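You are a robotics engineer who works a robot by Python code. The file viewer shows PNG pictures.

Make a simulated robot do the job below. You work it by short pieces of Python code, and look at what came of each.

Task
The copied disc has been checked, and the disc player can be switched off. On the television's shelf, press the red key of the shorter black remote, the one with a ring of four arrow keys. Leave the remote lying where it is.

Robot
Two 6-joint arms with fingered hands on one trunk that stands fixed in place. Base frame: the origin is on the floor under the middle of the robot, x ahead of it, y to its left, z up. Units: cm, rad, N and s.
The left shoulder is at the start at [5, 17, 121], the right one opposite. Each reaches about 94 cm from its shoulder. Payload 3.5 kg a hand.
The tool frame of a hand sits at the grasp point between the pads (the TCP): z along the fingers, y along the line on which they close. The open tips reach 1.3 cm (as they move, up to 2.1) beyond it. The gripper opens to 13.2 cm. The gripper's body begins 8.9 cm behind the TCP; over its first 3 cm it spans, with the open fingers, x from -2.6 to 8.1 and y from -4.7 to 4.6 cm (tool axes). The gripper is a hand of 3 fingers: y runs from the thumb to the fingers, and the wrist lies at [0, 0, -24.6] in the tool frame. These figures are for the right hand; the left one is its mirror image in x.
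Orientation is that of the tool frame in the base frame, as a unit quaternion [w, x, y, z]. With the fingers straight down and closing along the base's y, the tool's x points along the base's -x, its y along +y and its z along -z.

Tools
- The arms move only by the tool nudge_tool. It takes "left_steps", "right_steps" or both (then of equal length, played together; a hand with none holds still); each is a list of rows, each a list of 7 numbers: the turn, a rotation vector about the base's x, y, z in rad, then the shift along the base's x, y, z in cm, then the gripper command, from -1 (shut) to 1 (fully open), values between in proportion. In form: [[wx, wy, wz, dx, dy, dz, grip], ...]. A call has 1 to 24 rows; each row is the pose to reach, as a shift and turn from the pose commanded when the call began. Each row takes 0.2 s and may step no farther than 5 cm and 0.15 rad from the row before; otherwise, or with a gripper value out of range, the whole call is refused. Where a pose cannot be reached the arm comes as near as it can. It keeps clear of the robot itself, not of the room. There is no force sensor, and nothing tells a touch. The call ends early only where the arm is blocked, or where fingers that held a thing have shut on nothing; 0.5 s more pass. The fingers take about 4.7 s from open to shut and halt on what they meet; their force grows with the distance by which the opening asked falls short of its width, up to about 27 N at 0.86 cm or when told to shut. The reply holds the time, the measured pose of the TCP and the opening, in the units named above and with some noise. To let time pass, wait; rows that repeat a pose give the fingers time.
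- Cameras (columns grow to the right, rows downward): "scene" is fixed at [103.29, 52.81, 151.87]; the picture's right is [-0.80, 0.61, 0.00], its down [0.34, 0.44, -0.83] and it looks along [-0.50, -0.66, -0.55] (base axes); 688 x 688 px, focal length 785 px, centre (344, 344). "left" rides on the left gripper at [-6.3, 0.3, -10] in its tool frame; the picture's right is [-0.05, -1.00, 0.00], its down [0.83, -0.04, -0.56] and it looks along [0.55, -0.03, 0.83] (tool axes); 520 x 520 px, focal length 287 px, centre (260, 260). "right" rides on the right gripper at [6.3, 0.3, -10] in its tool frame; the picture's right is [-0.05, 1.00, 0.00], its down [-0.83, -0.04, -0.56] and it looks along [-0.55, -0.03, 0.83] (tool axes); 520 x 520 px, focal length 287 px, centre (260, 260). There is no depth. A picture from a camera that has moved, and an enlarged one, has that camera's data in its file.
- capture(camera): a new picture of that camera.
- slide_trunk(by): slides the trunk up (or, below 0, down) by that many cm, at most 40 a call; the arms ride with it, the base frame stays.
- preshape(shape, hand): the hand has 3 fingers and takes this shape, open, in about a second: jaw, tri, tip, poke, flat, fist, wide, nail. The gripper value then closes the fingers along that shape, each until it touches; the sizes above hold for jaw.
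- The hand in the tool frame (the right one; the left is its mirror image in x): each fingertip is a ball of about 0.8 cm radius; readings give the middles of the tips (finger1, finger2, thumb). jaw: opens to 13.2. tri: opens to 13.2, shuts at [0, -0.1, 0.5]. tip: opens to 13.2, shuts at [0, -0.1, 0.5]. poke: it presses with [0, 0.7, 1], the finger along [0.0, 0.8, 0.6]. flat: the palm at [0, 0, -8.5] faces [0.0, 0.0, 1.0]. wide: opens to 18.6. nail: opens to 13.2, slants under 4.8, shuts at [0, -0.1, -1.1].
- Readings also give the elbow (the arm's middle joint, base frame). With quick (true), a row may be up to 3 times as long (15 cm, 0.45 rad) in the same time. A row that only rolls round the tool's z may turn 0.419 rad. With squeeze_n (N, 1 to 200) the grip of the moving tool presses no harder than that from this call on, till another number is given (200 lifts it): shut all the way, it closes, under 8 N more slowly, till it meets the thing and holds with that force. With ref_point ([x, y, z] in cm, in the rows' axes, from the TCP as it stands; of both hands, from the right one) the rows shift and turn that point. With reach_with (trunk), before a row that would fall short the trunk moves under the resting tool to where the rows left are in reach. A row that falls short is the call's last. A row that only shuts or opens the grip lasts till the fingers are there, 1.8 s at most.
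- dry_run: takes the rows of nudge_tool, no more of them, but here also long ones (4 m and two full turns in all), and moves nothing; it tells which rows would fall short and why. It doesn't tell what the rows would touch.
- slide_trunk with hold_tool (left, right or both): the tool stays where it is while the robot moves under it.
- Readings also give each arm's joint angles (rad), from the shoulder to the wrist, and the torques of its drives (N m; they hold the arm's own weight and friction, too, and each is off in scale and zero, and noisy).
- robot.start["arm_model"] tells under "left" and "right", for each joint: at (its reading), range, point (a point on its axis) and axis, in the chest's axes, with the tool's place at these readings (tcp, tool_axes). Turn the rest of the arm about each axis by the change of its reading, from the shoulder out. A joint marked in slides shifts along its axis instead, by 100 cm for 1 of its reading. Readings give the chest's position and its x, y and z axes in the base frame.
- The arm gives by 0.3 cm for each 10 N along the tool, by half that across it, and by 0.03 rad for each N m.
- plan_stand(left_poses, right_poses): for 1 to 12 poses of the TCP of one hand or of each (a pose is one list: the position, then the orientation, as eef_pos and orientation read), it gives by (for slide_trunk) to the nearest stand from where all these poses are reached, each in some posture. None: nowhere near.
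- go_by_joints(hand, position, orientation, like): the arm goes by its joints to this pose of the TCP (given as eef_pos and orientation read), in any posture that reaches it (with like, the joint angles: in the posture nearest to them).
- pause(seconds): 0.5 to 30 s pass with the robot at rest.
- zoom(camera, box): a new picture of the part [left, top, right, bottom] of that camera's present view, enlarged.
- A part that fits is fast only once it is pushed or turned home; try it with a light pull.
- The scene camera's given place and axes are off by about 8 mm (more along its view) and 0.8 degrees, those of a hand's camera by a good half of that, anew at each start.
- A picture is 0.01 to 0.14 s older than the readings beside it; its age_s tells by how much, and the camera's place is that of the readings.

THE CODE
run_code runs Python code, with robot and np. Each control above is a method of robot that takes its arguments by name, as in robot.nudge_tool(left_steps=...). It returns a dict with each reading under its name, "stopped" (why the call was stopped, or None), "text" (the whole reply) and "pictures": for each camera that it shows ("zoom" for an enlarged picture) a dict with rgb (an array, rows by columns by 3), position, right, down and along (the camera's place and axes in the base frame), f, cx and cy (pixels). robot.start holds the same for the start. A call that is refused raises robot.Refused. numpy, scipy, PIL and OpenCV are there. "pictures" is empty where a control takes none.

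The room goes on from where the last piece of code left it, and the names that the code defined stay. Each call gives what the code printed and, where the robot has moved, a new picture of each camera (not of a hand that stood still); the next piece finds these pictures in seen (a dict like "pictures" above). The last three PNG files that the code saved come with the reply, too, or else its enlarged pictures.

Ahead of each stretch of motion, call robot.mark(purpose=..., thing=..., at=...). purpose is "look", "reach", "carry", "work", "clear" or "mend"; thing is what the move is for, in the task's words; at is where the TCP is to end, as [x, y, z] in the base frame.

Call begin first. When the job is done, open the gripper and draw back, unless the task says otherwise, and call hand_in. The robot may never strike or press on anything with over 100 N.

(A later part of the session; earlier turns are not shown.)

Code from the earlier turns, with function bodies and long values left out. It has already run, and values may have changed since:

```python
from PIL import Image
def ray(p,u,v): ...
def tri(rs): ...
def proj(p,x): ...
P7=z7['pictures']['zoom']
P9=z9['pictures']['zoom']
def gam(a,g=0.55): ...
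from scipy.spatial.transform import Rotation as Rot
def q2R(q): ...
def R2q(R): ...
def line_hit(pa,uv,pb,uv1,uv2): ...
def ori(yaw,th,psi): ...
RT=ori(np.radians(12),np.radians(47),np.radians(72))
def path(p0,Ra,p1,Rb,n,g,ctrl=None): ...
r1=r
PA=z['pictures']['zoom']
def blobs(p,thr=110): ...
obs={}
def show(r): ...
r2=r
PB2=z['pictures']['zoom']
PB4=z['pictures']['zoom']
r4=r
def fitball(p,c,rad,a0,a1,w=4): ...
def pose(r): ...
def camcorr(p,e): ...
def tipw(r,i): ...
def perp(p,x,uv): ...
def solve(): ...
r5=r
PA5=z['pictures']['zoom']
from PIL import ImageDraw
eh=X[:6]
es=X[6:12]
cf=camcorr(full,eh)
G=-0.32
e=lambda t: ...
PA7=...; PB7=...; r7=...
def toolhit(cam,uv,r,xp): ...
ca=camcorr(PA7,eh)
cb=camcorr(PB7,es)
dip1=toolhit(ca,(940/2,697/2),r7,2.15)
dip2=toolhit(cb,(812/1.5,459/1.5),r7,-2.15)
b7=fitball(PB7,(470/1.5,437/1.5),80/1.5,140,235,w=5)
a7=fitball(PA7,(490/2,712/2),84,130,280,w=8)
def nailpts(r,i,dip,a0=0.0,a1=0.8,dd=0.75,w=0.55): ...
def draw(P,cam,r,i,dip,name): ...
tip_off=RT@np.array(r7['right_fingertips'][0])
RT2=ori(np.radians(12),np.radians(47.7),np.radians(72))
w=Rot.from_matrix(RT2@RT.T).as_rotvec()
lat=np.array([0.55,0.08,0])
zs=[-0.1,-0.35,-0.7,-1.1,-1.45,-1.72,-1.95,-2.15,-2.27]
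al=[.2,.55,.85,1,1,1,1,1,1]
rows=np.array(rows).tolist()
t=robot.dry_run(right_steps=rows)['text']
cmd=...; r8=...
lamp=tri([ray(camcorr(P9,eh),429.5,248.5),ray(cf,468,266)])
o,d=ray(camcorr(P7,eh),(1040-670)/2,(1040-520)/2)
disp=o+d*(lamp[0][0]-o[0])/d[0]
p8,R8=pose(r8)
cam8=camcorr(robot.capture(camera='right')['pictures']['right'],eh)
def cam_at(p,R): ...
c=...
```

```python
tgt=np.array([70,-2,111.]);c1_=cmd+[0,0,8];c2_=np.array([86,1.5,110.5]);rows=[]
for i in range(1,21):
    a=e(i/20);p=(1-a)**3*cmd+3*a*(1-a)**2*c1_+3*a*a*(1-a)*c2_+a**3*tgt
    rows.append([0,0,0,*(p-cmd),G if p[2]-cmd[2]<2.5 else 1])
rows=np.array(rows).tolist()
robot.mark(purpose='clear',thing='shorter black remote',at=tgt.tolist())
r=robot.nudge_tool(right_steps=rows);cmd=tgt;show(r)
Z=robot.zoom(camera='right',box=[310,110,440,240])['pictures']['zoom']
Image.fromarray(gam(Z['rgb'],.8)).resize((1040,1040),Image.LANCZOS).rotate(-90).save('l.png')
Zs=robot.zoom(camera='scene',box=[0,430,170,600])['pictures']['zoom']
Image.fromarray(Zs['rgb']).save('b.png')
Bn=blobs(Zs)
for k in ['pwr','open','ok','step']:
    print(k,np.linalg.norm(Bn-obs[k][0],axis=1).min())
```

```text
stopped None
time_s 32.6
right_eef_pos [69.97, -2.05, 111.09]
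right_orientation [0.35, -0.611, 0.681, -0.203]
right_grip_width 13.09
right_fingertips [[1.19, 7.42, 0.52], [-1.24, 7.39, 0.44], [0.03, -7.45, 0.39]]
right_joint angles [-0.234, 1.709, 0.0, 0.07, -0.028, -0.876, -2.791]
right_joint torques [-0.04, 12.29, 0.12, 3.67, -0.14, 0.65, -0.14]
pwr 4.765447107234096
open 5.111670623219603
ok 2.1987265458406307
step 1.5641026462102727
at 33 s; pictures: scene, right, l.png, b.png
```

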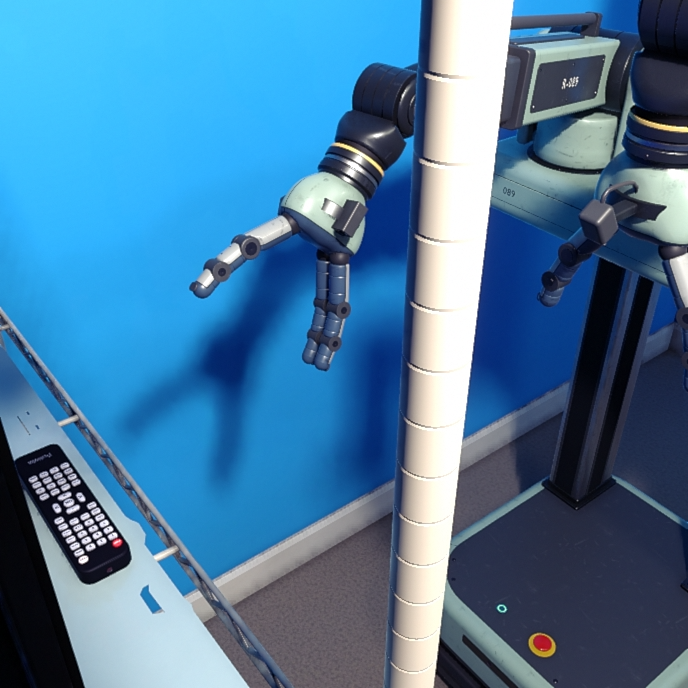

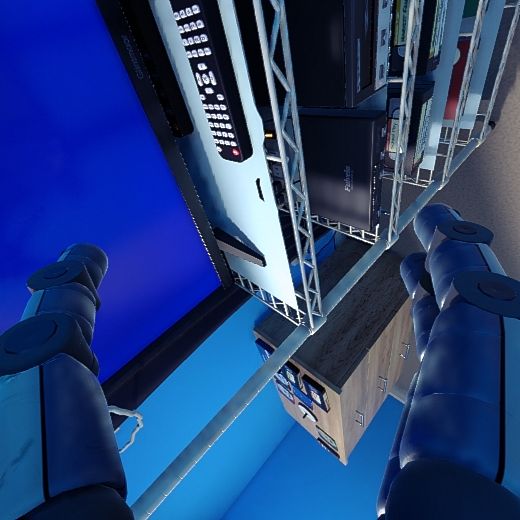

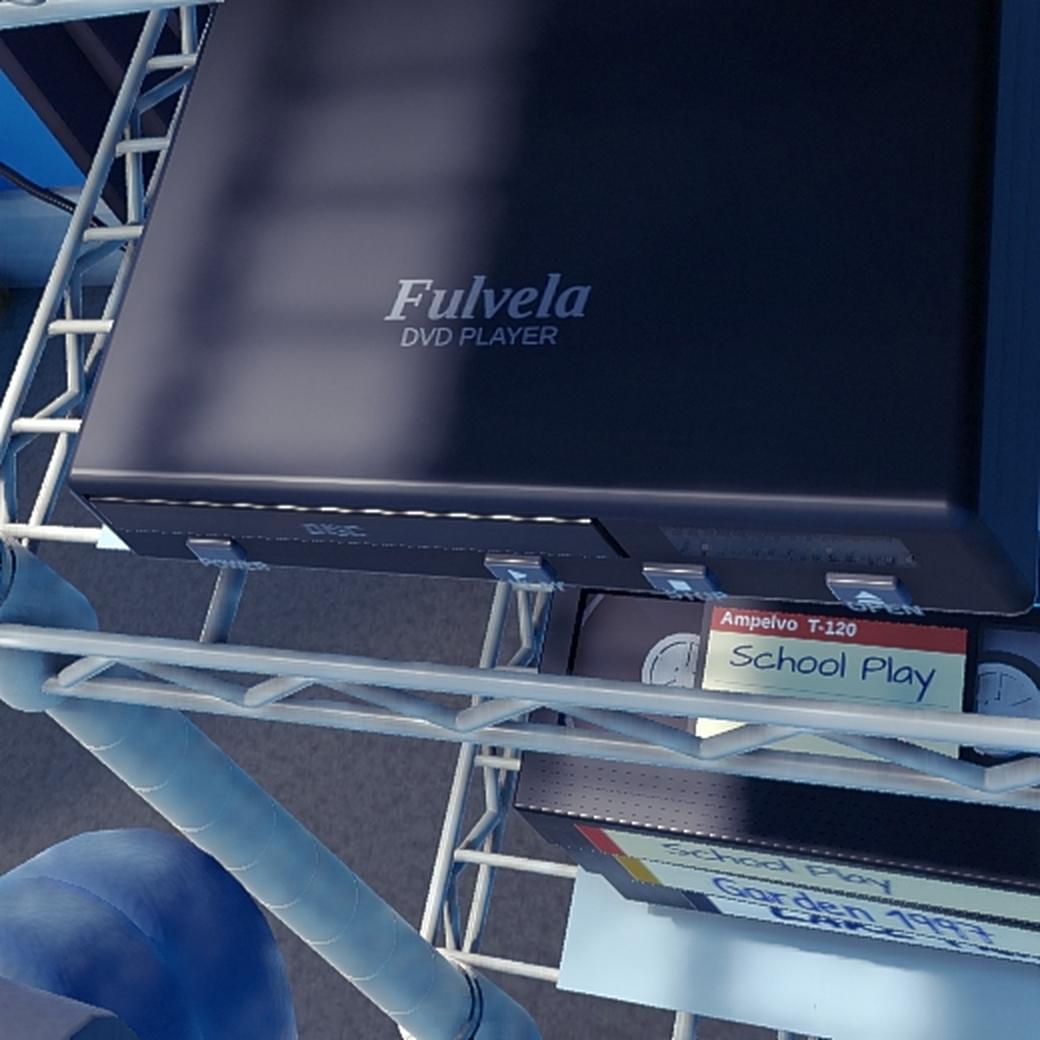

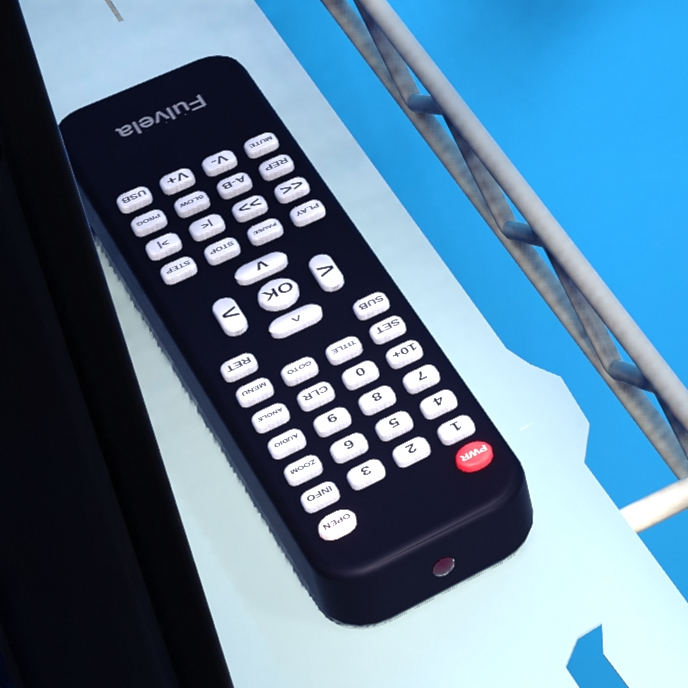

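Request:
hand_in()

```text
Handed in.
```

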